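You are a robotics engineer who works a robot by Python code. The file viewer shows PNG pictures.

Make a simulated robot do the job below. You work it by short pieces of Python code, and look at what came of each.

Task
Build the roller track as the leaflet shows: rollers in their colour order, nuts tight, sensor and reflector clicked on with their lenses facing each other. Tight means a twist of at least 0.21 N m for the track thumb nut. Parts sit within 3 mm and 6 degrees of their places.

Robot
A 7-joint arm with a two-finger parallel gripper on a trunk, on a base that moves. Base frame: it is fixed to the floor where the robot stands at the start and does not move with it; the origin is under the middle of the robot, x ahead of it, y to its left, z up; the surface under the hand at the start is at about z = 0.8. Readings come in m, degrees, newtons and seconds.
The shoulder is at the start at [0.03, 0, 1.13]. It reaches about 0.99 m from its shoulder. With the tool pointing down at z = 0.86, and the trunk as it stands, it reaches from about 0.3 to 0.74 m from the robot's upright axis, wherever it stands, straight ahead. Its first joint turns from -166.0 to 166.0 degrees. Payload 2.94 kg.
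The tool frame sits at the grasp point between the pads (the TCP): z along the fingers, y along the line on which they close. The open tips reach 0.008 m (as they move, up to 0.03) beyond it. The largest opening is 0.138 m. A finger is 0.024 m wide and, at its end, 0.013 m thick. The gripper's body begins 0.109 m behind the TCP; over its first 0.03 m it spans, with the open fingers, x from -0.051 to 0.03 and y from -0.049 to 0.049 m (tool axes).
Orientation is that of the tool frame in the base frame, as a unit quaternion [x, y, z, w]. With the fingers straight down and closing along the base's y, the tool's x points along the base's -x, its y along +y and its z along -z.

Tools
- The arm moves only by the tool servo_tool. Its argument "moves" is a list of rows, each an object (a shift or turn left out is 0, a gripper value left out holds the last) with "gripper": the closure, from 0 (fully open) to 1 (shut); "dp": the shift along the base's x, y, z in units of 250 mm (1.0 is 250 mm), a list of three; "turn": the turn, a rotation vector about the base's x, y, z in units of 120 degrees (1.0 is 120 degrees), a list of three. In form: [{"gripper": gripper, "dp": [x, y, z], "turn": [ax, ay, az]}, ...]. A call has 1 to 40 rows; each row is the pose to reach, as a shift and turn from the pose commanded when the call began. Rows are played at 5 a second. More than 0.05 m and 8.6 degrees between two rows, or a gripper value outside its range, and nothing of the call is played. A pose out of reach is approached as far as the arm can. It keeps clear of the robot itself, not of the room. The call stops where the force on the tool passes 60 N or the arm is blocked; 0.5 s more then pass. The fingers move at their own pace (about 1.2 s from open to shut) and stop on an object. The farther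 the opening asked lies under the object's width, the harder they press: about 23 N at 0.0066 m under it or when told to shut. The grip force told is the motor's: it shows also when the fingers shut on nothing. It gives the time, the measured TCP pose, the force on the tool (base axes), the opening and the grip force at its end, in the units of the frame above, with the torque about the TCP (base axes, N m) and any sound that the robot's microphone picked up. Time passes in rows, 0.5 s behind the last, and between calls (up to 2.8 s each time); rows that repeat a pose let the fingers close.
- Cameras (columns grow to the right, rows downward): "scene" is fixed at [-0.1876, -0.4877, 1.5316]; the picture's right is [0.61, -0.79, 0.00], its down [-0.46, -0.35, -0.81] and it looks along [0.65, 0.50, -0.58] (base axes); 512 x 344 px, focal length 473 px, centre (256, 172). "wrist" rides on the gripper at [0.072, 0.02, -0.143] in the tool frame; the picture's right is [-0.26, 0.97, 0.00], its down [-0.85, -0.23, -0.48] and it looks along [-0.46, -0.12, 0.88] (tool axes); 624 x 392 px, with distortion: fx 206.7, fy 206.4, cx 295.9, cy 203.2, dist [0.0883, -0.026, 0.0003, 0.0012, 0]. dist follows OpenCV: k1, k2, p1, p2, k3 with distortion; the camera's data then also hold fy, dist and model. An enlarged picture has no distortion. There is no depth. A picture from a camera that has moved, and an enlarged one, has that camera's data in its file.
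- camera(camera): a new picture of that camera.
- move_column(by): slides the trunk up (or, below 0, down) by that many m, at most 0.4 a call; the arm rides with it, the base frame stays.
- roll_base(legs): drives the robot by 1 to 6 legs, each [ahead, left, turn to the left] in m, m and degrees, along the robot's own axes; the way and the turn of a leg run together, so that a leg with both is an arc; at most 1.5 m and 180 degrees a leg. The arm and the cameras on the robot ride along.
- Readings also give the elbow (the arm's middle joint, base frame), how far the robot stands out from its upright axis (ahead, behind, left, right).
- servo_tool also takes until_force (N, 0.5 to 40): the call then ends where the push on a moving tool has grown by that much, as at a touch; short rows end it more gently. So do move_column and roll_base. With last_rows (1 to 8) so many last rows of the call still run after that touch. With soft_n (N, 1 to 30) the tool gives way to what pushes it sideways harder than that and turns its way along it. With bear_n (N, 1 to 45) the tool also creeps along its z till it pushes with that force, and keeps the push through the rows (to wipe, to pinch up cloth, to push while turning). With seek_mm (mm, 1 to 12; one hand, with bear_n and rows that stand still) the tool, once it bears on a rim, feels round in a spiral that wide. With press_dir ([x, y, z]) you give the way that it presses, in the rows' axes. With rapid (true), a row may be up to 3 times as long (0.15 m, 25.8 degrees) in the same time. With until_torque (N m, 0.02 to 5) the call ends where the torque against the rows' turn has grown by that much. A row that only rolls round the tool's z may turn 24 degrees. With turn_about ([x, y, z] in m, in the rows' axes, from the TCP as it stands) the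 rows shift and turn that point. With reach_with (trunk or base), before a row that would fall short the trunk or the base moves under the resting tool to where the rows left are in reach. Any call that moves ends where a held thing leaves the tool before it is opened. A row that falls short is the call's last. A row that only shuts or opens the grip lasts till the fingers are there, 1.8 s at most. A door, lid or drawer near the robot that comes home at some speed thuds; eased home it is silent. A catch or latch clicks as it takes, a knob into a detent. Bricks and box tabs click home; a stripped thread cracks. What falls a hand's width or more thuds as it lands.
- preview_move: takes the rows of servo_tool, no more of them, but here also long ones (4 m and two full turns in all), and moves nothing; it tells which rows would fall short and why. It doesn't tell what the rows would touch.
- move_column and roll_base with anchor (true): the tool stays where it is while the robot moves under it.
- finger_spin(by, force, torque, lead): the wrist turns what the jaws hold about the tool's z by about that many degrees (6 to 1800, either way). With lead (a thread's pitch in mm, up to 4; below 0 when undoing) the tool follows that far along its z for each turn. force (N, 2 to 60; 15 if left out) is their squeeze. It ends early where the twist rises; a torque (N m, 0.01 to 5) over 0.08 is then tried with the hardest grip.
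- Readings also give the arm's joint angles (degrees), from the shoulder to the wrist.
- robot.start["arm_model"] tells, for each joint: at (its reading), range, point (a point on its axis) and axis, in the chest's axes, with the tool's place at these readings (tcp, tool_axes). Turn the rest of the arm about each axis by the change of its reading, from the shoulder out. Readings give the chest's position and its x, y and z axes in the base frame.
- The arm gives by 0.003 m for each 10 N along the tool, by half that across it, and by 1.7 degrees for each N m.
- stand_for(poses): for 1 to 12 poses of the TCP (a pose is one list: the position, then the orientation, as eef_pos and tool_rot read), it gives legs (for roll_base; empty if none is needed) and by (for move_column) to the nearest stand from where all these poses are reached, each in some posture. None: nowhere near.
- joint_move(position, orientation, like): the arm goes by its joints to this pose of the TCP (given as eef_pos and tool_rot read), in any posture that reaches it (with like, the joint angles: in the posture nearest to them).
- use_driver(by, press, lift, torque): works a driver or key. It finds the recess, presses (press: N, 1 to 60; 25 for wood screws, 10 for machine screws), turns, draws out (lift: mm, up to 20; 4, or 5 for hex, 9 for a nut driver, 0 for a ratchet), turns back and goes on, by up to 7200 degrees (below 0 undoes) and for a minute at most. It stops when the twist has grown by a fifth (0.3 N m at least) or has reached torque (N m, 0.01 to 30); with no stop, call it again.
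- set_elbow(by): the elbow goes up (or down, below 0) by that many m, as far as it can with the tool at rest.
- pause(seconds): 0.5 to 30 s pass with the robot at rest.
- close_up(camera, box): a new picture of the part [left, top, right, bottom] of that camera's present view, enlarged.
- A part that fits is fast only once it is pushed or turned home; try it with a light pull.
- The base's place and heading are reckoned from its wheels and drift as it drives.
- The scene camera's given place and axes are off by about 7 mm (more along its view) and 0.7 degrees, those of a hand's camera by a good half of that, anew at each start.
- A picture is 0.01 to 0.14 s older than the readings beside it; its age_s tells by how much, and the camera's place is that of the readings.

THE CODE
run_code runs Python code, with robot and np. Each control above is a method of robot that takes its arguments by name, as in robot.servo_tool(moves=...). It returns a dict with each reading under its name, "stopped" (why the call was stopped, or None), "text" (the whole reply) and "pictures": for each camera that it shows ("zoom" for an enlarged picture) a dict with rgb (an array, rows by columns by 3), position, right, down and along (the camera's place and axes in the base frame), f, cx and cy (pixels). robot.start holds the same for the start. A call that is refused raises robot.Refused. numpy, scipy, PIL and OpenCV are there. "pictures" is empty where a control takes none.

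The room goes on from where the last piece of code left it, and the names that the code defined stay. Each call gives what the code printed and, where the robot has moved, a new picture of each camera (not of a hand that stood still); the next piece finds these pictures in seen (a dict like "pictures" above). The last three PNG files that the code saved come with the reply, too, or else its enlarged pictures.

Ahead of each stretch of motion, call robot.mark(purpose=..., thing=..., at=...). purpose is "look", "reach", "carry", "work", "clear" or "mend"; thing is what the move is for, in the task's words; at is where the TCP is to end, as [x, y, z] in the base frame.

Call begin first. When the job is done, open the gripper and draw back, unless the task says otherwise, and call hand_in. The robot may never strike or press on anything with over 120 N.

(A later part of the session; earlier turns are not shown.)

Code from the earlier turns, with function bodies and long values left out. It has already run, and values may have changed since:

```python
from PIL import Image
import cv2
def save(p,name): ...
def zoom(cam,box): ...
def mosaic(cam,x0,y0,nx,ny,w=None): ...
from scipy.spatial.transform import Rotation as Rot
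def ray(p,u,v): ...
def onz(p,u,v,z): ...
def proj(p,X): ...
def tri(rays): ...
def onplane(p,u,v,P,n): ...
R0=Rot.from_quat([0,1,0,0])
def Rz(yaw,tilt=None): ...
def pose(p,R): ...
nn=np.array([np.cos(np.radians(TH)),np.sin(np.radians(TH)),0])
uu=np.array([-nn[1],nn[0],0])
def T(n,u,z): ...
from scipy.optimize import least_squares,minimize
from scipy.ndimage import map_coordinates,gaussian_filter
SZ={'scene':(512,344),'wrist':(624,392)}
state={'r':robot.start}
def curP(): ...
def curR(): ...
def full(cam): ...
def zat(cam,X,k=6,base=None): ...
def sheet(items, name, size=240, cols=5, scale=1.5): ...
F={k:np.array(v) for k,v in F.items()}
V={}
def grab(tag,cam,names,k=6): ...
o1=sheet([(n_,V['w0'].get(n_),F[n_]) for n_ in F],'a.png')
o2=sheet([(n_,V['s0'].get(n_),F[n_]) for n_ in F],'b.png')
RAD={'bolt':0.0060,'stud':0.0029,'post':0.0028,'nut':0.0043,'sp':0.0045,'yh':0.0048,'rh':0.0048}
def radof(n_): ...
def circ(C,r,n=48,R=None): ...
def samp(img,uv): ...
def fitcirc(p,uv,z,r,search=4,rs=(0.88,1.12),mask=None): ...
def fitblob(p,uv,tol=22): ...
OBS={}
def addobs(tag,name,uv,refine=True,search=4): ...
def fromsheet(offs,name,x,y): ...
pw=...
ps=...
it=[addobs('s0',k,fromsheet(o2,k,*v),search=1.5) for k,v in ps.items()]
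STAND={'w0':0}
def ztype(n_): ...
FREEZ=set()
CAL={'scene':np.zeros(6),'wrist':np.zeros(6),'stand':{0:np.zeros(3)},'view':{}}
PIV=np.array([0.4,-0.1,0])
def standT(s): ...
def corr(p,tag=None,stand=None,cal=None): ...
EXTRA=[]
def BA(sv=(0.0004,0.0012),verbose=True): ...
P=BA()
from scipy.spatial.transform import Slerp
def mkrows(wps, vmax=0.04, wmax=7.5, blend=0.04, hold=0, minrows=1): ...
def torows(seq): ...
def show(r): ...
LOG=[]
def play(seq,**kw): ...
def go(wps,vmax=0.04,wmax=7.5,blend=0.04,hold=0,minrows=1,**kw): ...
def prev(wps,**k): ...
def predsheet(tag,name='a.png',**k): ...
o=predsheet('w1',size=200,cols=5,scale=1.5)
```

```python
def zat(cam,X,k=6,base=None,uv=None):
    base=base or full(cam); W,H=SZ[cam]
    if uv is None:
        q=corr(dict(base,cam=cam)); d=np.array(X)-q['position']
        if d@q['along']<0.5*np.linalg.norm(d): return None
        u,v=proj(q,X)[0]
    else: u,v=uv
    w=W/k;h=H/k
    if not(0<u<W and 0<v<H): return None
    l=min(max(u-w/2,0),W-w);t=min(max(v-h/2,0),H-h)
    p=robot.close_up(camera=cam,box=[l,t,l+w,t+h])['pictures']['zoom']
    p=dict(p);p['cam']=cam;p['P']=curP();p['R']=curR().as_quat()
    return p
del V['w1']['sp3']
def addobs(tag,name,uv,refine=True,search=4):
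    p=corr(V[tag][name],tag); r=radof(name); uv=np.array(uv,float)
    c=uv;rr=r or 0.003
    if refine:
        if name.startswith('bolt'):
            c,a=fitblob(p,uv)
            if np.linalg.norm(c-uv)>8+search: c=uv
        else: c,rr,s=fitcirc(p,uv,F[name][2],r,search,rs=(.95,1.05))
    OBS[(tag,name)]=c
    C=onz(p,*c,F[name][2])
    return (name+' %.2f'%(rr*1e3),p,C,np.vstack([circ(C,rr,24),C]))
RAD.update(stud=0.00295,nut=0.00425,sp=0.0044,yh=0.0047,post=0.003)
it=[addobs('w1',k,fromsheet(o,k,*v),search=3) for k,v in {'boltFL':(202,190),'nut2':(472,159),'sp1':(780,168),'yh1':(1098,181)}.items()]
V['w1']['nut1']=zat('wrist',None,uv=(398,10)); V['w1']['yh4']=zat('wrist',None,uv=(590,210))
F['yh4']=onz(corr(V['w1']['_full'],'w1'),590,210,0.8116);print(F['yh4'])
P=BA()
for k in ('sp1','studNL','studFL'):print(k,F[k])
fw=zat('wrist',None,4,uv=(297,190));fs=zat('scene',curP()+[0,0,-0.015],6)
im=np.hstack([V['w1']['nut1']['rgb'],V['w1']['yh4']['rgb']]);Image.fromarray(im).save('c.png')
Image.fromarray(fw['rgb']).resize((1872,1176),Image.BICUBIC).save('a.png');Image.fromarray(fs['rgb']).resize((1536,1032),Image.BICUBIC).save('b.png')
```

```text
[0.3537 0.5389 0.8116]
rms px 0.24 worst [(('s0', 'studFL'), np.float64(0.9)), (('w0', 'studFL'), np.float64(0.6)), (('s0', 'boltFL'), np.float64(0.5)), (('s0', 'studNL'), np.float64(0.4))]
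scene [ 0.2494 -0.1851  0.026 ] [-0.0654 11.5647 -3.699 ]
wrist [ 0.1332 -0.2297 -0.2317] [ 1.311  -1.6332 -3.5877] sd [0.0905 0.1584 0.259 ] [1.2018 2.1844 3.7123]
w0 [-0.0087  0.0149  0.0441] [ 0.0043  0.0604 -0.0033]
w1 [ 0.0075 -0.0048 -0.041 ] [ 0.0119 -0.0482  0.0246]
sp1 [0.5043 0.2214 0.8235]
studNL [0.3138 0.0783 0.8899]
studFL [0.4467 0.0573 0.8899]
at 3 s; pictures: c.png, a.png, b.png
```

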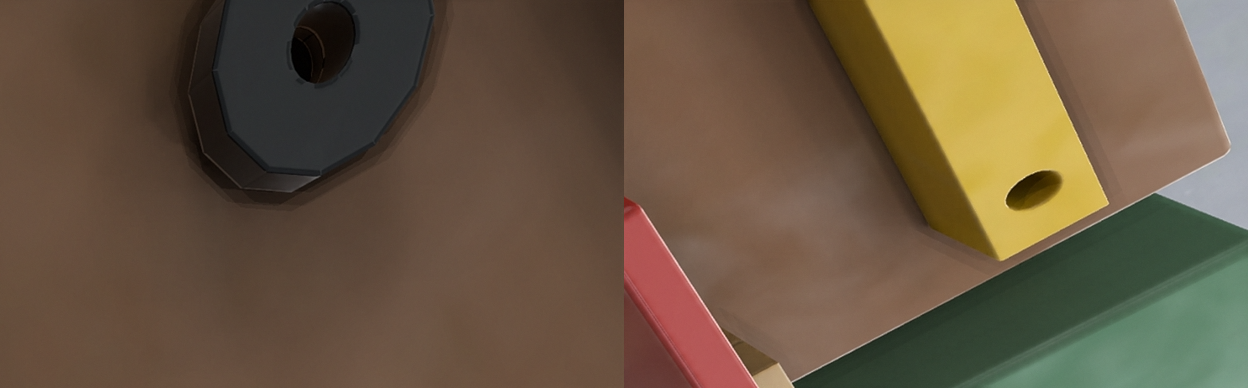

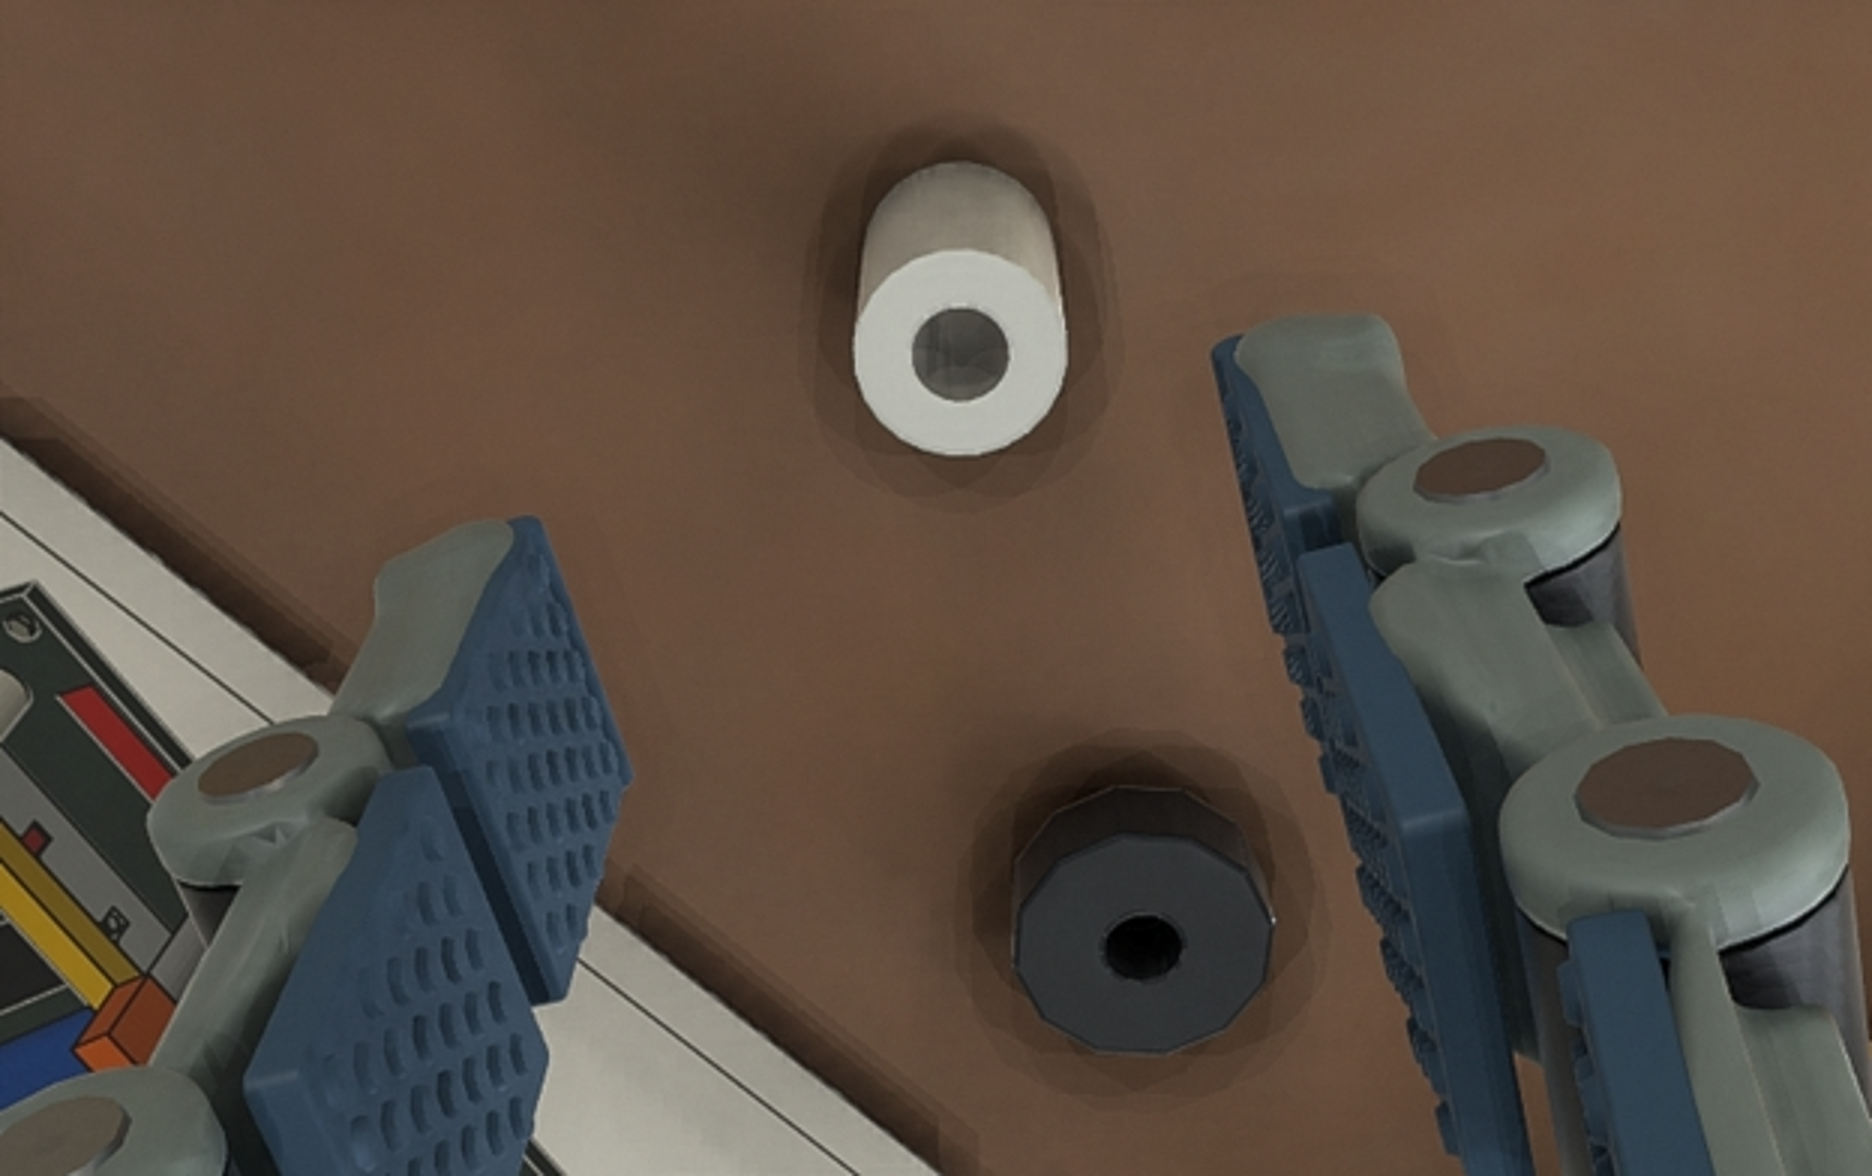

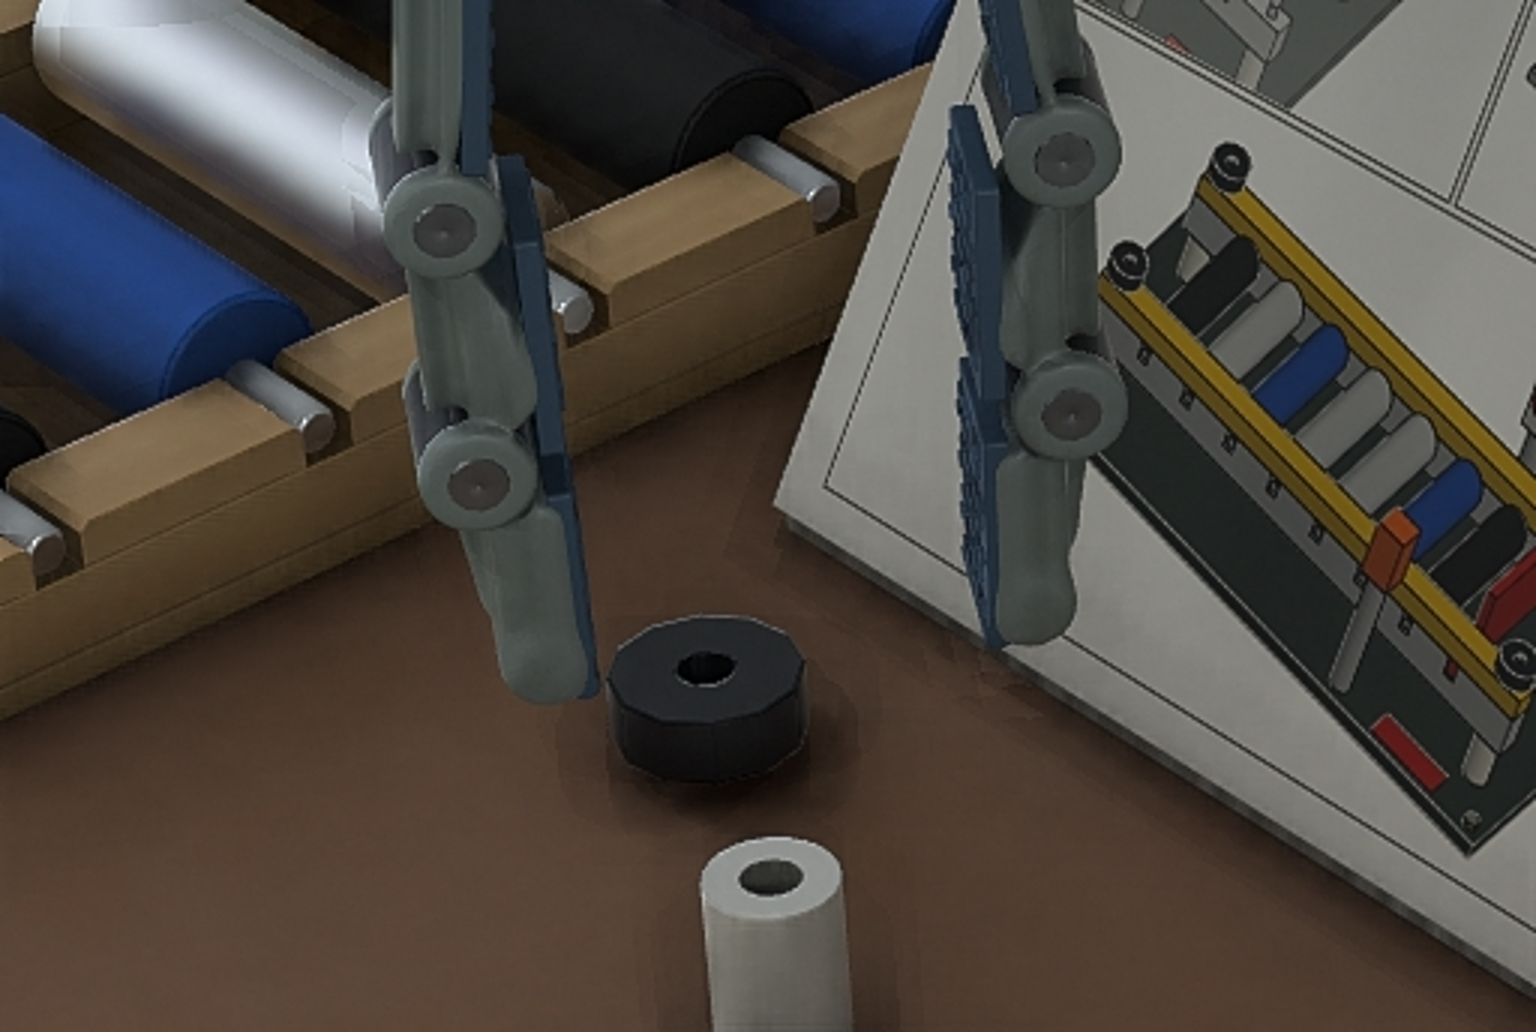

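```python
V['w1']['nut1']['cam']='wrist'
addobs('w1','nut1',(323,42),search=3);addobs('w1','yh4',(1034-624,190),search=3)
FING=[]
fpts={'Lpin2':((1480,469),(478,484)),'Lpin1':((1666,785),(443,231)),'Rpin2':((258,765),(1069,413)),'Rpin1':((55,1138),(1063,160)),'Ltip':((1216,347),(597,693)),'Rtip':((536,520),(992,645))}
def fingertri():
    out={}
    for k,(a,b) in fpts.items():
        X,e=tri([ray(corr(fw,'w1'),a[0]/3,a[1]/3),ray(corr(fs),b[0]/3,b[1]/3)])
        out[k]=X;print(k,X,Rot.from_quat(fw['R']).inv().apply(X-fw['P'])*1e3,np.round(e[0]*1e3,2))
    return out
P=BA();ft=fingertri()
print(F['sp1'],F['nut2'],F['yh1'])
print(fw['position'],Rot.from_quat(fw['R']).inv().apply(fw['position']-fw['P']),Rot.from_quat(fw['R']).inv().apply(np.stack([fw['right'],fw['down'],fw['along']])))
w=V['w0']['sp1'];print(Rot.from_quat(w['R']).inv().apply(w['position']-w['P']),Rot.from_quat(w['R']).inv().apply(np.stack([w['right'],w['down'],w['along']])))
print(state['r']['tool_rot'])
# spacer size
q=corr(fw,'w1');z=F['sp1'][2]
print('OD',np.linalg.norm(onz(q,854/3,352/3,z)-onz(q,1067/3,352/3,z)))
for zt_ in (0.79,0.795,0.8): print(zt_,np.linalg.norm(onz(q,961/3,162/3,zt_)[:2]-F['sp1'][:2]))
```

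```text
rms px 0.24 worst [(('s0', 'studFL'), np.float64(0.9)), (('w0', 'studFL'), np.float64(0.6)), (('s0', 'boltFL'), np.float64(0.5)), (('s0', 'studNL'), np.float64(0.5))]
scene [ 0.2477 -0.1849  0.0266] [-0.1228 11.5437 -3.713 ]
wrist [ 0.1323 -0.2265 -0.2341] [ 1.3347 -1.6731 -3.6088] sd [0.0859 0.1569 0.2576] [1.1712 2.1614 3.7095]
w0 [-0.0101  0.0171  0.0401] [ 0.0047  0.0609 -0.0026]
w1 [ 0.0101 -0.0051 -0.037 ] [ 0.0116 -0.0489  0.024 ]
Lpin2 [0.4698 0.2361 0.902 ] [10.2961 39.5974 -2.4349] 0.08
Lpin1 [0.4692 0.2372 0.9418] [  9.83    40.7035 -42.2276] 0.02
Rpin2 [0.5319 0.1839 0.9024] [ 10.7705 -41.5098  -2.7334] 0.24
Rpin1 [0.5326 0.1833 0.9424] [ 10.8136 -42.5229 -42.6684] 0.05
Ltip [0.4811 0.2288 0.8647] [ 8.6592 26.2859 34.8704] 0.08
Rtip [0.5236 0.1936 0.8644] [  8.5424 -28.8819  35.2707] 0.01
[0.5043 0.2214 0.8235] [0.5535 0.282  0.8086] [0.5315 0.0812 0.8071]
[0.4452 0.1764 1.0427] [ 0.072   0.0201 -0.1431] [[-0.2641  0.9644  0.0003]
 [-0.8492 -0.2324 -0.4742]
 [-0.4574 -0.1255  0.8804]]
[ 0.073   0.0211 -0.1433] [[-0.2639  0.9646 -0.0027]
 [-0.8478 -0.2333 -0.4761]
 [-0.4599 -0.1232  0.8793]]
[-0.425, 0.905, -0.001, 0.0]
OD 0.020013705858233602
0.79 0.008921618938332087
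0.795 0.010263223506948074
0.8 0.011605206499708528
at 3 s; pictures: none, as the robot has not moved
```

```python
def fingcon(cal,P):
    qw=corr(fw,'w1',cal=cal);qs=corr(fs,cal=cal);X={}
    v=cal['view'].get('w1',np.zeros(6))
    Rt=Rot.from_rotvec(v[:3])*Rot.from_quat(fw['R']); Pt=fw['position']+v[3:]+Rot.from_rotvec(v[:3]).apply(fw['P']-fw['position'])
    for k,(a,b) in fpts.items():
        X[k]=Rt.inv().apply(tri([ray(qw,a[0]/3,a[1]/3),ray(qs,b[0]/3,b[1]/3)])[0]-Pt)
    state['fingX']=X
    return [(X['Lpin2'][1]+X['Rpin2'][1])/0.0004,(X['Lpin1'][1]+X['Rpin1'][1])/0.0004,(X['Lpin2'][0]-X['Rpin2'][0])/0.0004,(X['Lpin1'][0]-X['Rpin1'][0])/0.0005,(X['Lpin2'][0]-X['Lpin1'][0])/0.0004,(X['Lpin2'][2]-X['Rpin2'][2])/0.0004,
       ((X['Ltip'][2]+X['Rtip'][2])/2-0.0298)/0.001,((X['Lpin2'][0]+X['Rpin2'][0])/2-0.0125)/0.0015]
EXTRA[:]=[fingcon]
P=BA()
for k,v in state['fingX'].items(): print(k,(v*1e3).round(1))
for k in ('sp1','nut2','yh1','boltFL','studNL','studFL'):print(k,F[k])
```

```text
rms px 0.27 worst [(('s0', 'studFL'), np.float64(1.2)), (('w0', 'studFL'), np.float64(0.7)), (('s0', 'studNL'), np.float64(0.4)), (('s0', 'postF'), np.float64(0.4))]
scene [ 0.2347 -0.247  -0.0222] [ 0.1602  7.1429 -4.6719]
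wrist [ 0.1064 -0.2254 -0.3431] [ 2.1629 -0.0669 -7.7563] sd [0.0842 0.1175 0.1494] [0.4011 0.9843 1.0488]
w0 [0.0031 0.0232 0.0318] [ 0.0347 -0.0611 -0.1422]
w1 [ 0.0029 -0.0235 -0.0385] [-0.0222  0.0715  0.1569]
Lpin2 [11.  40.4 -7.6]
Lpin1 [ 10.7  41.5 -47.4]
Rpin2 [ 11.  -40.5  -7.6]
Rpin1 [ 11.  -41.5 -47.4]
Ltip [ 9.2 27.2 29.8]
Rtip [  8.9 -27.9  30.3]
sp1 [0.5034 0.2218 0.8286]
nut2 [0.5524 0.2823 0.8138]
yh1 [0.5308 0.082  0.8124]
boltFL [0.4855 0.0747 0.8126]
studNL [0.3135 0.0787 0.895 ]
studFL [0.4462 0.058  0.895 ]
at 3 s; pictures: none, as the robot has not moved
```

```python
S=F['sp1']
robot.mark(purpose='reach',thing='spacer 1',at=[S[0],S[1],0.837])
r=go([([S[0],S[1],0.875],None,0.70),([S[0],S[1],0.837],None,0.75)],vmax=0.02)
def grip(g,n=1,**kw):
    return play([(state['cmdP'],state['cmdR'],g)]*n,**kw)
r=grip(1.0)
fw2=zat('wrist',None,4,uv=(297,190));save(fw2,'a.png')
save(zat('scene',curP()+[0,0,-0.015],6),'b.png')
```

```text
t 4.4 P [0.5046 0.2237 0.8381] err mm [1.2 1.9 1.1] deg [0.   0.   0.31] F [-0.1, -0.5, -0.8] M [0.02, -0.02, -0.02] gap 0.0342 gf 0.1 J [-21.3, 45.0, 5.3, 96.3, -6.0, 39.0, -20.4] stopped None
    joints allow a turn about the tool's z of: [240.0, -190.0]
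t 5.2 P [0.5045 0.2236 0.8381] err mm [1.1 1.8 1.1] deg [0.   0.   0.31] F [-0.1, -0.4, 0.4] M [-0.04, 0.0, 0.01] gap 0.0187 gf 22.7 J [-21.3, 45.0, 5.3, 96.3, -6.0, 38.9, -20.4] stopped None
    mean force: [-0.08, 0.33, 0.09] | joints allow a turn about the tool's z of: [240.0, -190.0]
at 5 s; pictures: scene, wrist, a.png, b.png
```

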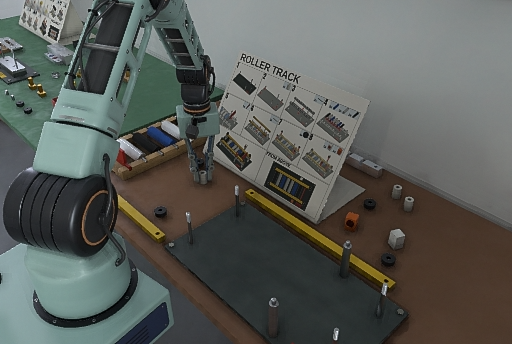

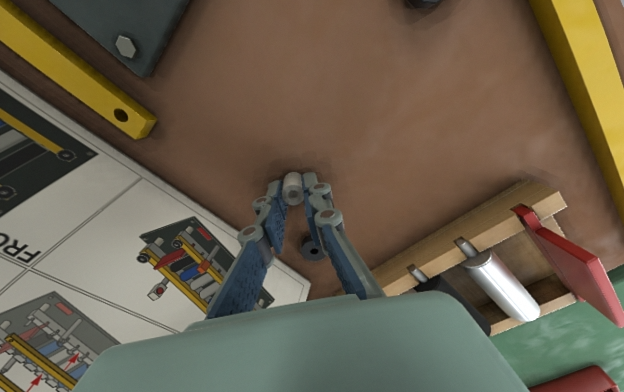

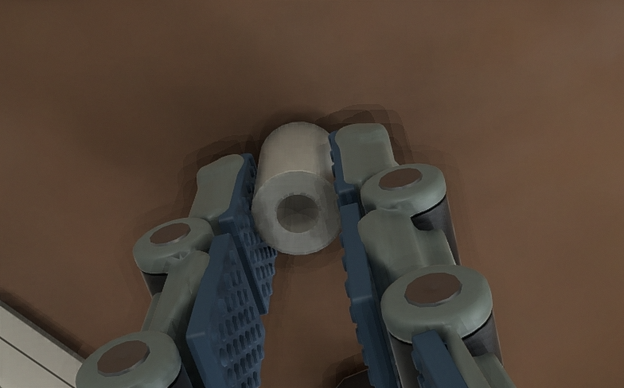

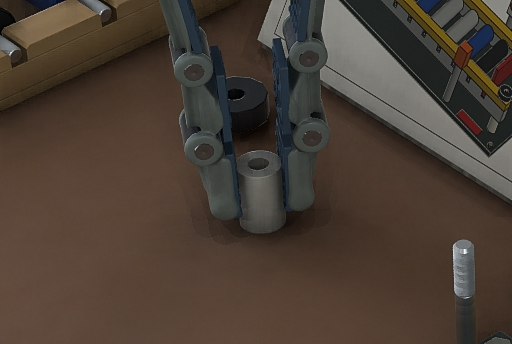

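```python
STATIC=['boltFL','boltNL','boltFR','boltNR','studFL','studNL','studFR','studNR','postF','postN','yh1','yh2','yh3','yh4','nut1','nut2','nut3','nut4','sp2','sp3']
state['nv']=1
def autoobs(tag,name,search=14):
    p=corr(V[tag][name],tag); uv=proj(p,F[name])[0]
    H,W=p['rgb'].shape[:2]
    if not(10<uv[0]<W-10 and 10<uv[1]<H-10): return None
    return addobs(tag,name,uv,search=search)
def view(names=None,search=14,fname='a.png'):
    state['nv']+=1; tag='w%d'%state['nv']; STAND[tag]=state['stand']
    grab(tag,'wrist',names or STATIC); V[tag]['_full']['cmdP']=state['cmdP'].copy();V[tag]['_full']['cmdR']=state['cmdR'].as_quat()
    it=[autoobs(tag,n_,search) for n_ in V[tag] if n_[0]!='_']; it=[i for i in it if i]
    state['tag']=tag
    if it: state['offs']=sheet(it,fname,size=160,cols=7,scale=1.5)
    print(tag,[i[0] for i in it]);return tag
def drop(tag,*names):
    for n_ in names: OBS.pop((tag,n_),None)
def truepose(tag):
    p=V[tag]['_full']; v=CAL['view'].get(tag,np.zeros(6)); dR=Rot.from_rotvec(v[:3]); Rs,ts=standT(STAND[tag])
    Rt=dR*Rot.from_quat(p['R']); Pt=p['position']+v[3:]+dR.apply(p['P']-p['position'])
    return Rs.apply(Pt)+ts,Rs*Rt
tag=view(['boltFL','yh1','yh4','nut1'])
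c,rr,s=fitcirc(corr(fw2,tag),(296,213),0.8286,0.0044);print(c,rr)
X=onz(corr(fw2,tag),*c,0.8286);print(X,X-F['sp1'],curR().inv().apply(X-curP())*1e3)
```

```text
w2 ['boltFL 6.00', 'yh1 4.65']
[297.654 213.869] 0.004573585614473513
[0.5034 0.2223 0.8286] [ 0.      0.0005 -0.    ] [1.7413 0.0175 9.5   ]
at 5 s; pictures: a.png
```

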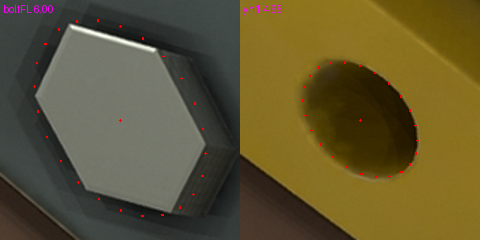

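```python
def poly(C,r,ph,n=6,m=8):
    a=ph+np.arange(n+1)*2*np.pi/n; v=np.stack([np.cos(a),np.sin(a),0*a],1)*r
    t=(np.arange(m)+1)/(m+1)
    P=np.concatenate([v[i]+np.outer(t,v[i+1]-v[i]) for i in range(n)]); Tn=np.concatenate([np.tile(v[i+1]-v[i],(m,1)) for i in range(n)])
    return P+C,Tn/np.linalg.norm(Tn,axis=1)[:,None]
def prep(p): return gaussian_filter(np.sqrt(p['rgb'].astype(float)+8),(1,1,0))
def edgescore(p,img,P,Tn,d=(0,0),signed=False):
    q=proj(p,P);t=proj(p,P+Tn*1e-4)-q; nrm=np.stack([t[:,1],-t[:,0]],1);nrm/=np.linalg.norm(nrm,axis=1)[:,None];q=q+d
    g=np.linalg.norm(samp(img,q+nrm)-samp(img,q-nrm),axis=1)
    return np.mean(np.sqrt(g+1e-3))
HEX={}
def fithex(p,uv,name,search=4,learn=False):
    img=prep(p);C=onz(p,*uv,F[name][2]);c0=proj(p,C)[0]
    if learn:
        f=lambda x:-edgescore(p,img,*poly(C,x[2]*1e-4,np.radians(x[3])),x[:2])
        b=min((f(np.array([0,0,r_,a])),r_,a) for a in range(0,60,3) for r_ in (54,56,58,60))
        x0=np.array([0,0,b[1],b[2]],float);s=minimize(f,x0,method='Nelder-Mead',options={'initial_simplex':x0+np.vstack([np.zeros(4),np.eye(4)])});HEX[name]=(s.x[2]*1e-4,np.radians(s.x[3]));return c0+s.x[:2]
    P,Tn=poly(C,*HEX[name]); f=lambda x:-edgescore(p,img,P,Tn,x)
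    b=min((f(np.array([a,b])),a,b) for a in np.arange(-search,search+.1,1.5) for b in np.arange(-search,search+.1,1.5))
    x0=np.array(b[1:]);s=minimize(f,x0,method='Nelder-Mead',options={'initial_simplex':x0+np.vstack([np.zeros(2),np.eye(2)*.7])});return c0+s.x
for k in ('boltFL','boltNL','boltFR','boltNR'):
    c=fithex(corr(V['w0'][k],'w0'),OBS[('w0',k)],k,learn=True);print(k,HEX[k][0],np.degrees(HEX[k][1]),c-OBS[('w0',k)])
def addobs(tag,name,uv,refine=True,search=4):
    p=corr(V[tag][name],tag); r=radof(name); uv=np.array(uv,float)
    c=uv;rr=r or 0.003
    if refine:
        if name.startswith('bolt'): c=fithex(p,uv,name,search)
        else: c,rr,s=fitcirc(p,uv,F[name][2],r,search,rs=(.97,1.03))
    OBS[(tag,name)]=c
    C=onz(p,*c,F[name][2])
    return (name+' %.2f'%(rr*1e3),p,C,np.vstack([poly(C,*HEX[name],m=4)[0] if name in HEX else circ(C,rr,24),C]))
for (t_,k) in list(OBS):
    if k in HEX: addobs(t_,k,OBS[(t_,k)],search=12 if t_=='w2' else 3)
P=BA()
held=np.array([0.0017,0,0.0376])
S=F['studNL'];Rg=Rz(90)
tgt=S+[0,0,0.008]-Rg.apply(held)
robot.mark(purpose='carry',thing='spacer 1',at=list(tgt+[0,0,-0.092]))
r=go([(state['cmdP']+[0,0,0.07],None,None),([0.44,0.175,0.97],Rz(65),None),(tgt+[0.0,0,0.03],Rg,None),(tgt,Rg,None)])
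tag=view()
fw3=zat('wrist',None,6,uv=(293,187));save(fw3,'b.png')
save(zat('scene',S,6),'c.png')
```

```text
boltFL 0.0060870371288669 51.024973598726724 [-0.04    0.0084]
boltNL 0.00607324864561628 50.73582472743462 [-0.1114  0.3869]
boltFR 0.006111430436804533 50.307452387799266 [0.4267 0.1655]
boltNR 0.005955528991385363 50.90781727065527 [0.3884 0.3886]
rms px 0.29 worst [(('s0', 'studFL'), np.float64(1.2)), (('w0', 'studFL'), np.float64(0.7)), (('w1', 'yh1'), np.float64(0.5)), (('w1', 'boltFL'), np.float64(0.4))]
scene [ 0.2377 -0.2834 -0.0467] [ 0.6595  7.2882 -5.0003]
wrist [ 0.1016 -0.2071 -0.3738] [ 2.0273 -0.2415 -7.9151] sd [0.0839 0.115  0.142 ] [0.3845 0.9629 1.011 ]
w0 [0.006  0.0277 0.0393] [ 0.0206 -0.0492 -0.1306]
w1 [ 0.019  -0.0049 -0.0201] [-0.1686  0.2825  0.1361]
w2 [-0.0175 -0.0257 -0.0241] [ 0.1594 -0.2126  0.0087]
t 7.9 P [0.3131 0.0802 0.9406] err mm [-0.1 -0.2  0. ] deg [-0.08 -0.08  0.16] F [0.5, -0.7, 0.4] M [0.0, 0.02, -0.02] gap 0.0187 gf 22.7 J [-2.9, 5.9, 13.5, 140.4, -2.8, 33.8, -71.4] stopped None
    joints allow a turn about the tool's z of: [250.0, -100.0]
w3 ['boltFL 6.00', 'boltNL 6.00', 'studFL 2.99', 'studNL 2.89', 'yh1 4.71', 'yh3 5.04', 'yh4 5.02', 'nut1 4.29', 'nut2 4.23']
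at 8 s; pictures: scene, wrist, a.png, b.png, c.png
```

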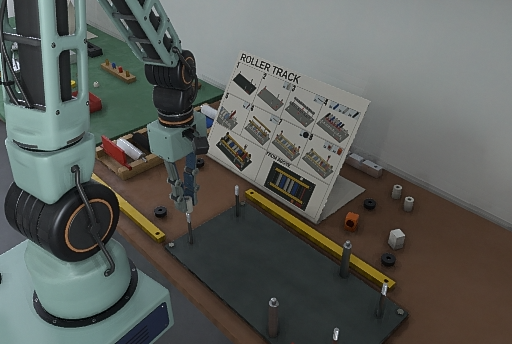

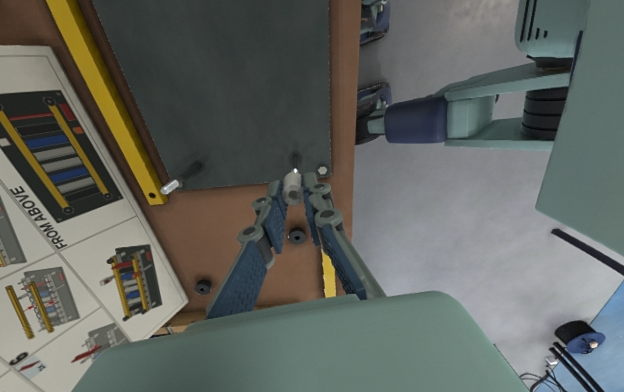

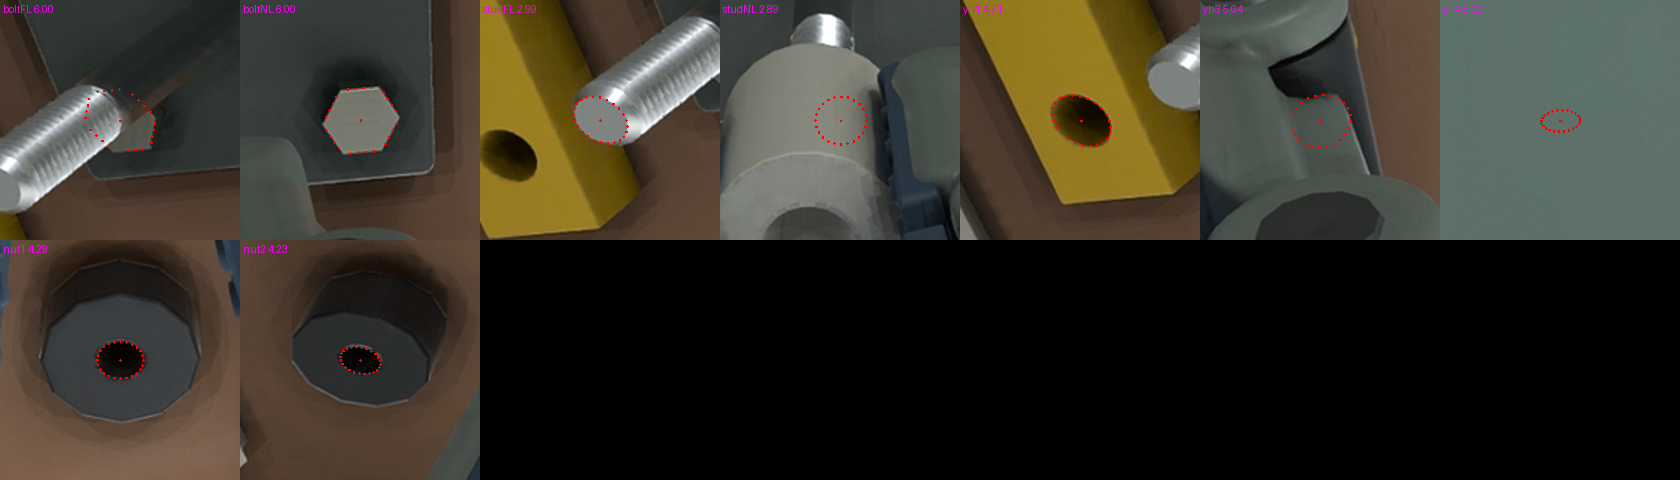

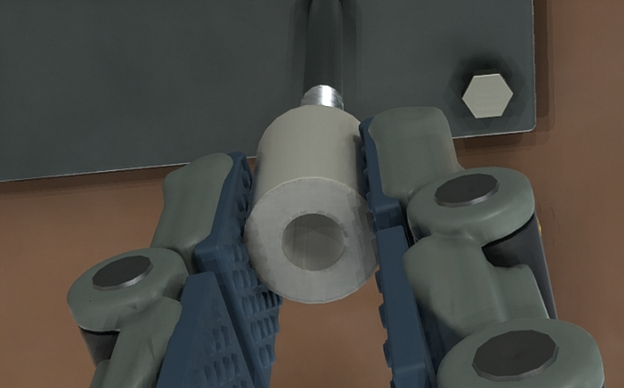

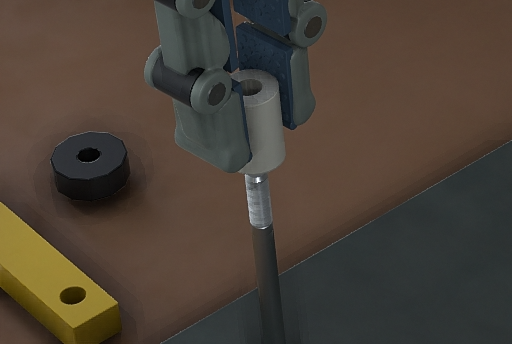

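```python
drop('w3','boltFL','studNL','yh3','yh4')
P=BA()
for k in ('studNL','studFL','studNR','studFR'):print(k,F[k])
def totool(tag,X):
    Pt,Rt=truepose(tag);return Rt.inv().apply(np.array(X)-Pt)
def heldcirc(p,tag,uv,ztool,r,search=6):
    Pt,Rt=truepose(tag); z=(Pt+Rt.apply([0,0,ztool]))[2]; q=corr(p,tag)
    c,rr,s=fitcirc(q,uv,z,r,search,rs=(.97,1.03)); X=onz(q,*c,z); return totool(tag,X),X,rr,q
h,X,rr,q=heldcirc(fw3,'w3',(314,241),0.0095,0.0045);print('held',h*1e3,rr,'stud in tool',totool('w3',F['studNL'])*1e3, truepose('w3')[0]-curP())
m=mosaic('wrist',330,0,2,2,w=147);Image.fromarray(m).save('a.png')
qq=corr(V['w3']['_full'],'w3')
for nm,uv in {'chest corner':(537,208),'chest edge':(590,0),'blue front':(385,125),'blue back':(447,120),'mid':(495,120),'drum':(545,112),'base':(390,95),'table edge':(355,140)}.items():
    o_,d=ray(qq,*uv);print(nm,[(o_+d*(z-o_[2])/d[2]).round(3) for z in (0.99,0.9,0.8,0.6,0.4,0.2)])
```

```text
rms px 0.3 worst [(('w0', 'studFL'), np.float64(1.0)), (('s0', 'studFL'), np.float64(0.9)), (('w0', 'yh1'), np.float64(0.6)), (('w0', 'nut2'), np.float64(0.5))]
scene [ 0.2355 -0.2341  0.0112] [-0.768   7.3022 -2.4562]
wrist [ 0.145  -0.269  -0.2829] [ 2.1813 -0.4366 -7.5955] sd [0.0672 0.0816 0.1081] [0.3403 0.7054 0.9694]
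w0 [0.0268 0.0082 0.0642] [ 0.0936  0.092  -0.3577]
w1 [ 0.0233 -0.022  -0.0011] [-0.1397  0.4007  0.2161]
w2 [-0.0196 -0.0385 -0.0146] [ 0.2725 -0.1867  0.0905]
w3 [-0.0433  0.0233 -0.0497] [-0.2069 -0.2762  0.0437]
studNL [0.3133 0.0791 0.8951]
studFL [0.4457 0.0583 0.8951]
studNR [ 0.2518 -0.3062  0.8951]
studFR [ 0.3842 -0.3273  0.8951]
held [ 0.655  -0.7914  9.5022] 0.0046007948403305205 stud in tool [ 0.5941 -0.3457 45.5016] [-0.0002 -0.0004 -0.    ]
chest corner [array([0.186, 0.091, 0.99 ]), array([0.093, 0.168, 0.9  ]), array([-0.011,  0.254,  0.8  ]), array([-0.219,  0.425,  0.6  ]), array([-0.426,  0.596,  0.4  ]), array([-0.634,  0.767,  0.2  ])]
chest edge [array([0.186, 0.006, 0.99 ]), array([0.093, 0.006, 0.9  ]), array([-0.01 ,  0.006,  0.8  ]), array([-0.217,  0.007,  0.6  ]), array([-0.424,  0.008,  0.4  ]), array([-0.631,  0.009,  0.2  ])]
blue front [array([0.256, 0.029, 0.99 ]), array([0.226, 0.05 , 0.9  ]), array([0.192, 0.073, 0.8  ]), array([0.125, 0.12 , 0.6  ]), array([0.057, 0.167, 0.4  ]), array([-0.01 ,  0.213,  0.2  ])]
blue back [array([0.231, 0.034, 0.99 ]), array([0.178, 0.06 , 0.9  ]), array([0.119, 0.088, 0.8  ]), array([0.002, 0.146, 0.6  ]), array([-0.116,  0.203,  0.4  ]), array([-0.234,  0.26 ,  0.2  ])]
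mid [array([0.212, 0.039, 0.99 ]), array([0.143, 0.07 , 0.9  ]), array([0.065, 0.104, 0.8  ]), array([-0.09 ,  0.173,  0.6  ]), array([-0.245,  0.241,  0.4  ]), array([-0.4  ,  0.309,  0.2  ])]
drum [array([0.194, 0.042, 0.99 ]), array([0.107, 0.074, 0.9  ]), array([0.012, 0.11 , 0.8  ]), array([-0.18 ,  0.183,  0.6  ]), array([-0.372,  0.255,  0.4  ]), array([-0.564,  0.328,  0.2  ])]
base [array([0.254, 0.017, 0.99 ]), array([0.221, 0.028, 0.9  ]), array([0.185, 0.04 , 0.8  ]), array([0.113, 0.064, 0.6  ]), array([0.04 , 0.089, 0.4  ]), array([-0.032,  0.113,  0.2  ])]
table edge [array([0.27 , 0.032, 0.99 ]), array([0.251, 0.055, 0.9  ]), array([0.231, 0.081, 0.8  ]), array([0.19 , 0.134, 0.6  ]), array([0.15 , 0.186, 0.4  ]), array([0.109, 0.239, 0.2  ])]
at 8 s; pictures: a.png
```

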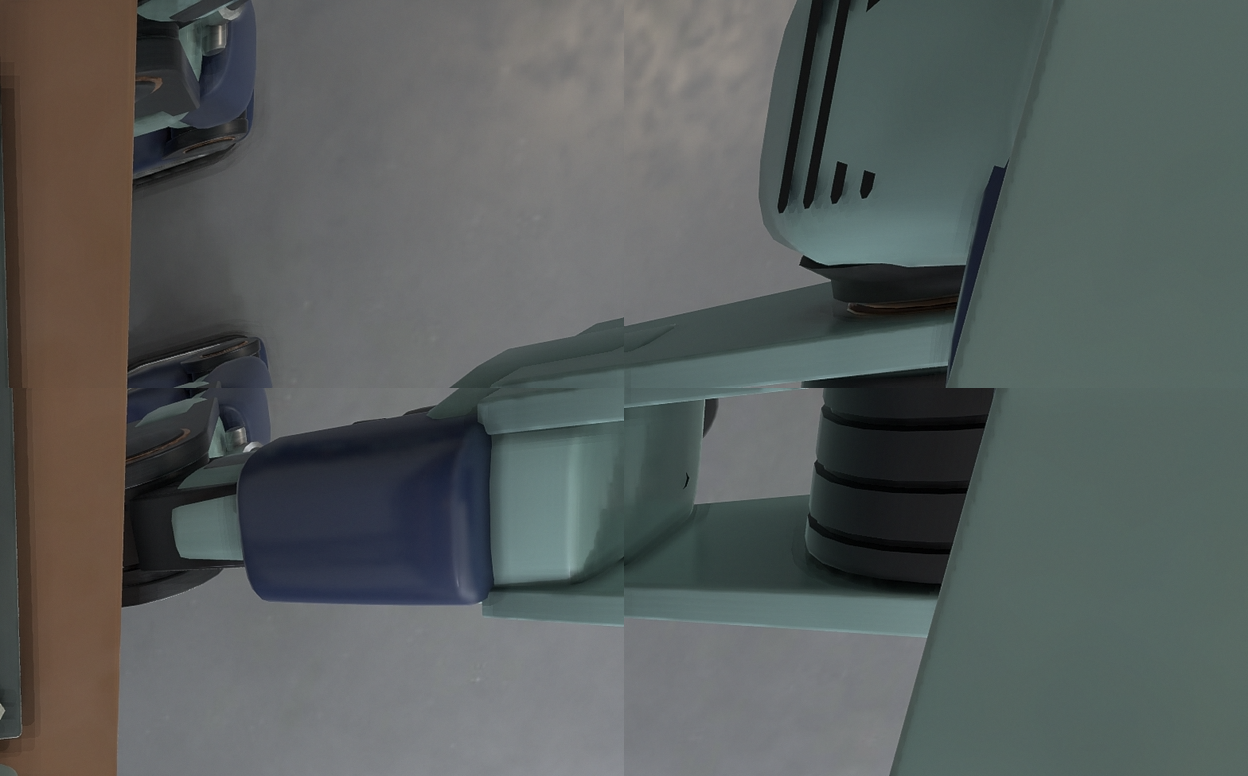

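```python
p0=state['cmdP']+curR().apply([0,0.0002,0])
r=go([([p0[0],p0[1],0.844],None,None)],vmax=0.008,until_force=8)
save(zat('scene',curP()+[0,0,-0.02],6),'a.png')
```

```text
t 12.6 P [0.312  0.0804 0.8479] err mm [0. 0. 0.] deg [-0.08 -0.08  0.  ] F [0.0, 0.6, 0.1] M [0.03, 0.05, 0.01] gap 0.0187 gf 22.9 J [-8.6, 22.9, 7.9, 142.3, -12.2, 15.2, -62.3] stopped stopped in row 15: the force on the tool changed by as much as was asked; the commanded pose now lies on the row's line, as far along as the tool got
    joints allow a turn about the tool's z of: [310.0, -160.0] | stopped in row 15: the force on the tool changed by as much as was asked; the commanded pose now lies on the row's line, as far along as the tool got
at 13 s; pictures: scene, wrist, a.png
```

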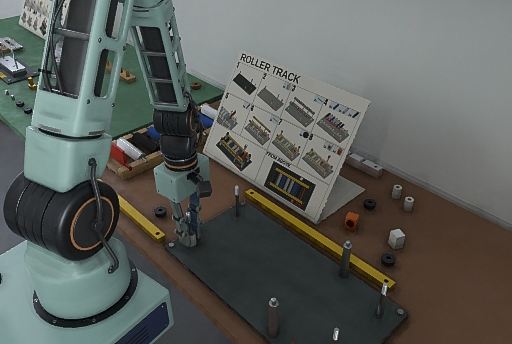

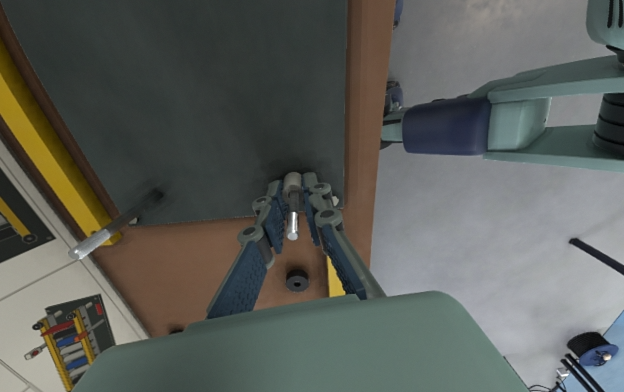

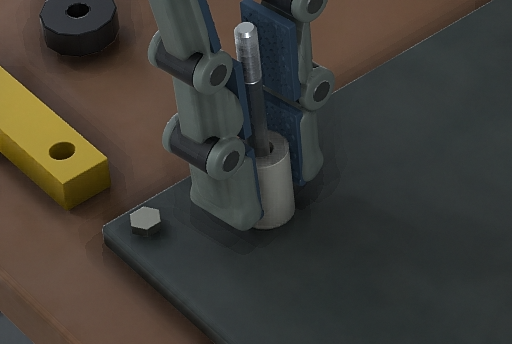

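```python
tag=view(['studFL','studNL','nut1','yh1'])
a=V['w3']['_full'];b=V[tag]['_full']
Image.fromarray(np.vstack([cv2.resize(a['rgb'][0:200,340:624],None,fx=4,fy=4,interpolation=cv2.INTER_CUBIC),cv2.resize(b['rgb'][0:200,340:624],None,fx=4,fy=4,interpolation=cv2.INTER_CUBIC)])).save('b.png')
print(state['r']['text'])
```

```text
w4 ['studFL 2.97', 'studNL 2.97', 'nut1 4.28', 'yh1 4.67']
clock: 12.6
eef_pos: [0.312, 0.0804, 0.8479]
tool_rot: [0.707, -0.707, 0.001, 0.0]
ft_force: [0.0, 0.6, 0.1]
moment: [0.03, 0.05, 0.01]
finger_gap: 0.0187
grasp_force: 22.9
joint angles: [-8.6, 22.9, 7.9, 142.3, -12.2, 15.2, -62.3]
elbow: [0.1984, 0.0314, 1.4474]
joints allow a turn about the tool's z of: [310.0, -160.0]
trunk travel left (down, up): [-0.35, 0.104]
robot x, y, heading: [0.0017, -0.0017, -0.1]
stands out: [0.363, 0.283, 0.283, 0.283]
chest position: [0.0003, 0.0004, 1.1291]
chest axes: [[1.0, 0.0, 0.0], [0.0, 1.0, -0.0001], [0.0, 0.0001, 1.0]]
stopped in row 15: the force on the tool changed by as much as was asked; the commanded pose now lies on the row's line, as far along as the tool got
at 13 s; pictures: a.png, b.png
```

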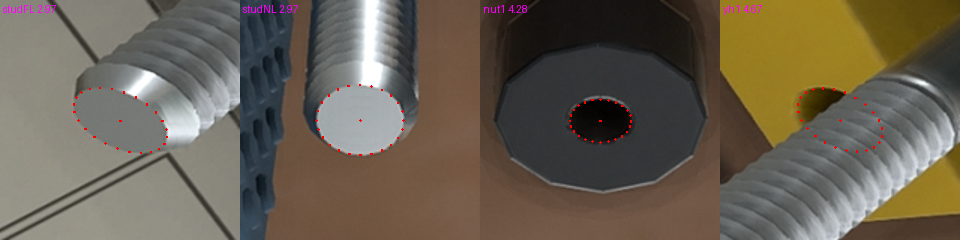

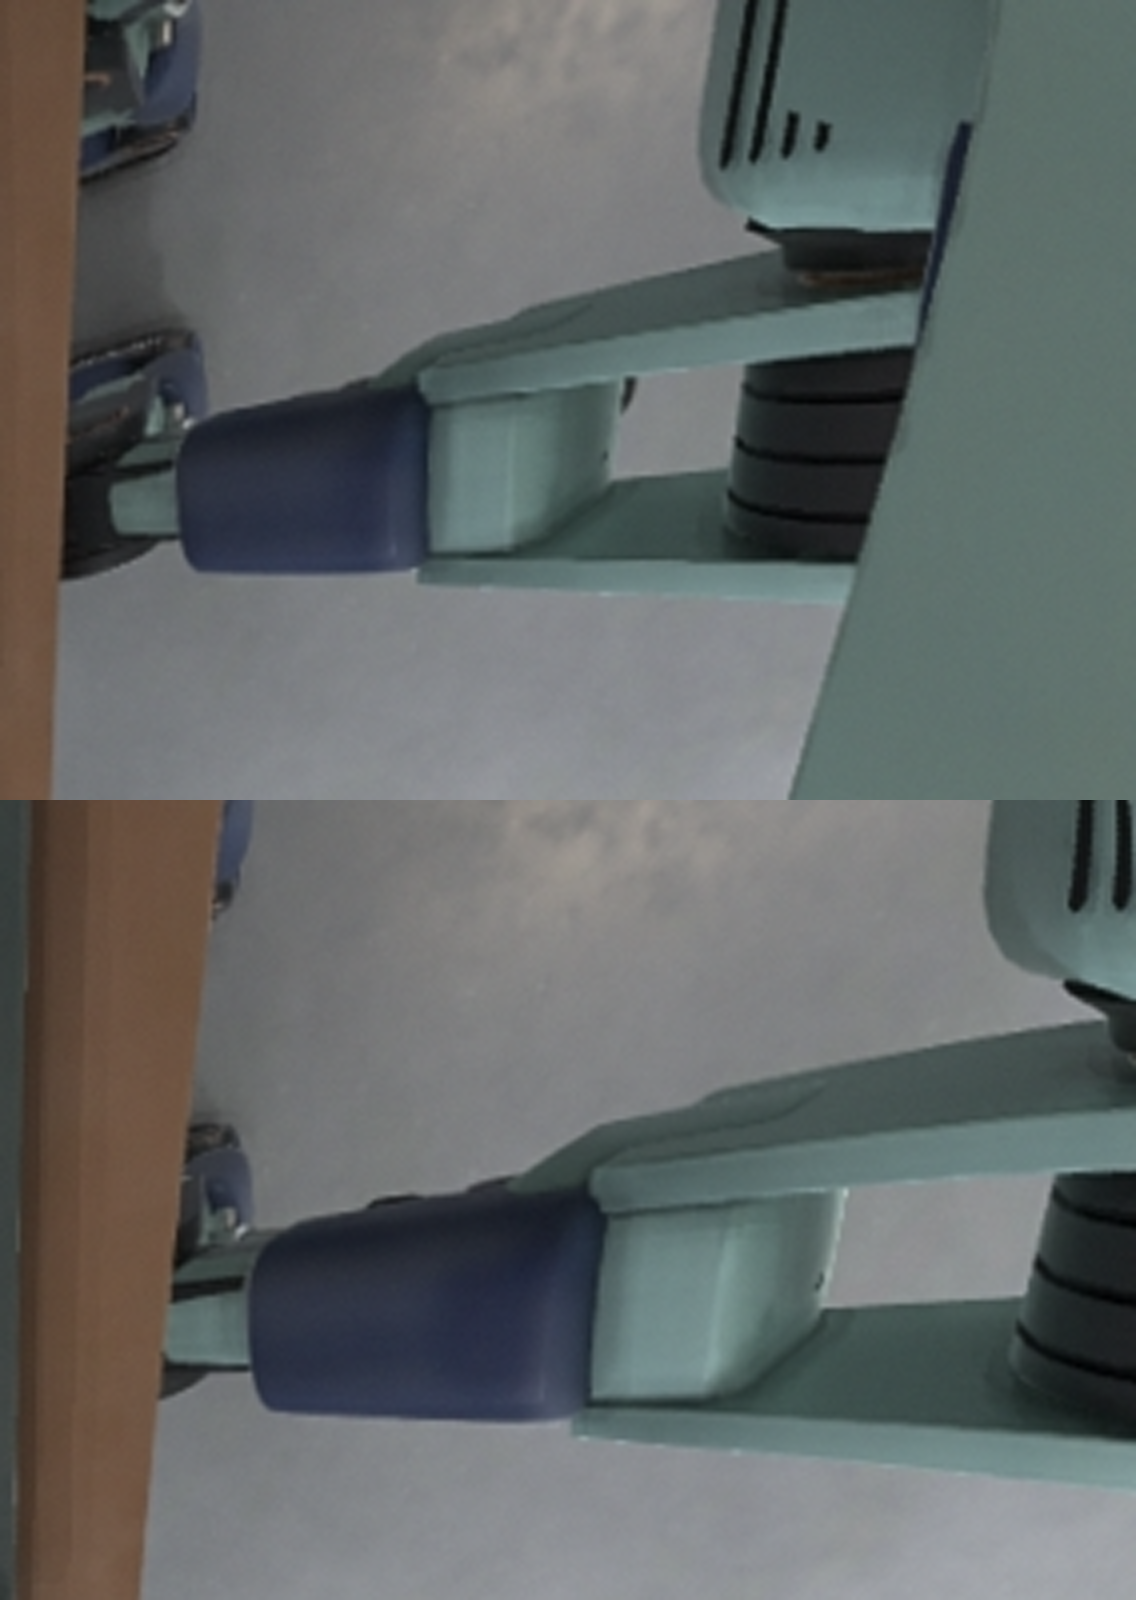

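```python
drop('w4','yh1');P=BA()
qa=corr(V['w3']['_full'],'w3');qb=corr(V['w4']['_full'],'w4')
for k,(a,b) in {'thigh corner':((418,580),(574,1436)),'thigh corner2':((420,375),(590,1175)),'knee low':((178,470),(249,1290)),'vent':((725,167),(1078,910)),'vent2':((758,162),(1124,910)),'hipbit':((747,222),(1065,983)),'drum':((728,495),(1016,1330)),'notch':((606,456),(820,1282)),'shin':((110,500),(165,1320))}.items():
    print(k,tri([ray(qa,340+a[0]/4,a[1]/4),ray(qb,340+b[0]/4,(b[1]-800)/4)]))
print(onz(qb,340+222/4,0,.8),onz(qb,340+140/4,200,.8))
for k in ('studNL','studFL','studNR','studFR','sp2','sp3','nut4'):print(k,F[k],F[k]@nn,F[k]@uu)
```

```text
rms px 0.31 worst [(('w0', 'studFL'), np.float64(1.2)), (('s0', 'studFL'), np.float64(0.8)), (('w0', 'yh1'), np.float64(0.6)), (('w0', 'nut2'), np.float64(0.5))]
scene [ 0.2199 -0.2174  0.0142] [-1.2412  6.8977 -1.2957]
wrist [ 0.1327 -0.2717 -0.2858] [ 2.1673 -0.6297 -7.4381] sd [0.0589 0.0733 0.1019] [0.3052 0.6434 0.9552]
w0 [0.03   0.0101 0.0569] [ 0.1687  0.1989 -0.3846]
w1 [ 0.0234 -0.0203 -0.0052] [-0.1557  0.3781  0.3921]
w2 [-0.0307 -0.0445 -0.0152] [ 0.2932 -0.2625  0.1842]
w3 [-0.0365  0.022  -0.0511] [-0.095  -0.1343  0.1246]
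w4 [0.0016 0.0158 0.0172] [-0.1852 -0.151  -0.3143]
thigh corner (array([0.047 , 0.1701, 0.6749]), [np.float64(0.0004757417426490583), np.float64(0.0004757417426490813)])
thigh corner2 (array([0.0422, 0.083 , 0.6565]), [np.float64(4.1182214474976075e-05), np.float64(4.118221447500592e-05)])
knee low (array([0.111 , 0.113 , 0.5581]), [np.float64(8.756777709777554e-05), np.float64(8.756777709775841e-05)])
vent (array([0.0133, 0.032 , 0.7514]), [np.float64(9.461106397983428e-05), np.float64(9.461106397982268e-05)])
vent2 (array([0.0123, 0.0325, 0.7612]), [np.float64(0.0001432294306054056), np.float64(0.00014322943060542562)])
hipbit (array([-0.0246,  0.0531,  0.7179]), [np.float64(0.0003937702247523259), np.float64(0.0003937702247523404)])
drum (array([-0.0403,  0.1495,  0.7159]), [np.float64(0.001240248712667844), np.float64(0.0012402487126678052)])
notch (array([-0.0346,  0.1397,  0.6611]), [np.float64(0.0003675874672024595), np.float64(0.00036758746720252006)])
shin (array([0.1431, 0.1226, 0.5353]), [np.float64(0.001039031954169021), np.float64(0.0010390319541689443)])
[ 0.2141 -0.0266  0.8   ] [0.2382 0.1245 0.8   ]
studNL [0.3134 0.0792 0.8953] 0.29669809330964214 0.12832125435976974
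studFL [0.4456 0.0583 0.8953] 0.430504702753328 0.12876739788504593
studNR [ 0.252  -0.3056  0.8953] 0.297586929522634 -0.2613657194816093
studFR [ 0.3842 -0.3267  0.8953] 0.4314725670258005 -0.2610657332408572
sp2 [ 0.7488 -0.1996  0.8291] 0.7711074986518046 -0.07729563681684301
sp3 [ 0.7207 -0.2415  0.8291] 0.7500636260280282 -0.12313728813195352
nut4 [ 0.6721 -0.1658  0.8143] 0.6899204960315107 -0.056198643687838584
at 13 s; pictures: none, as the robot has not moved
```

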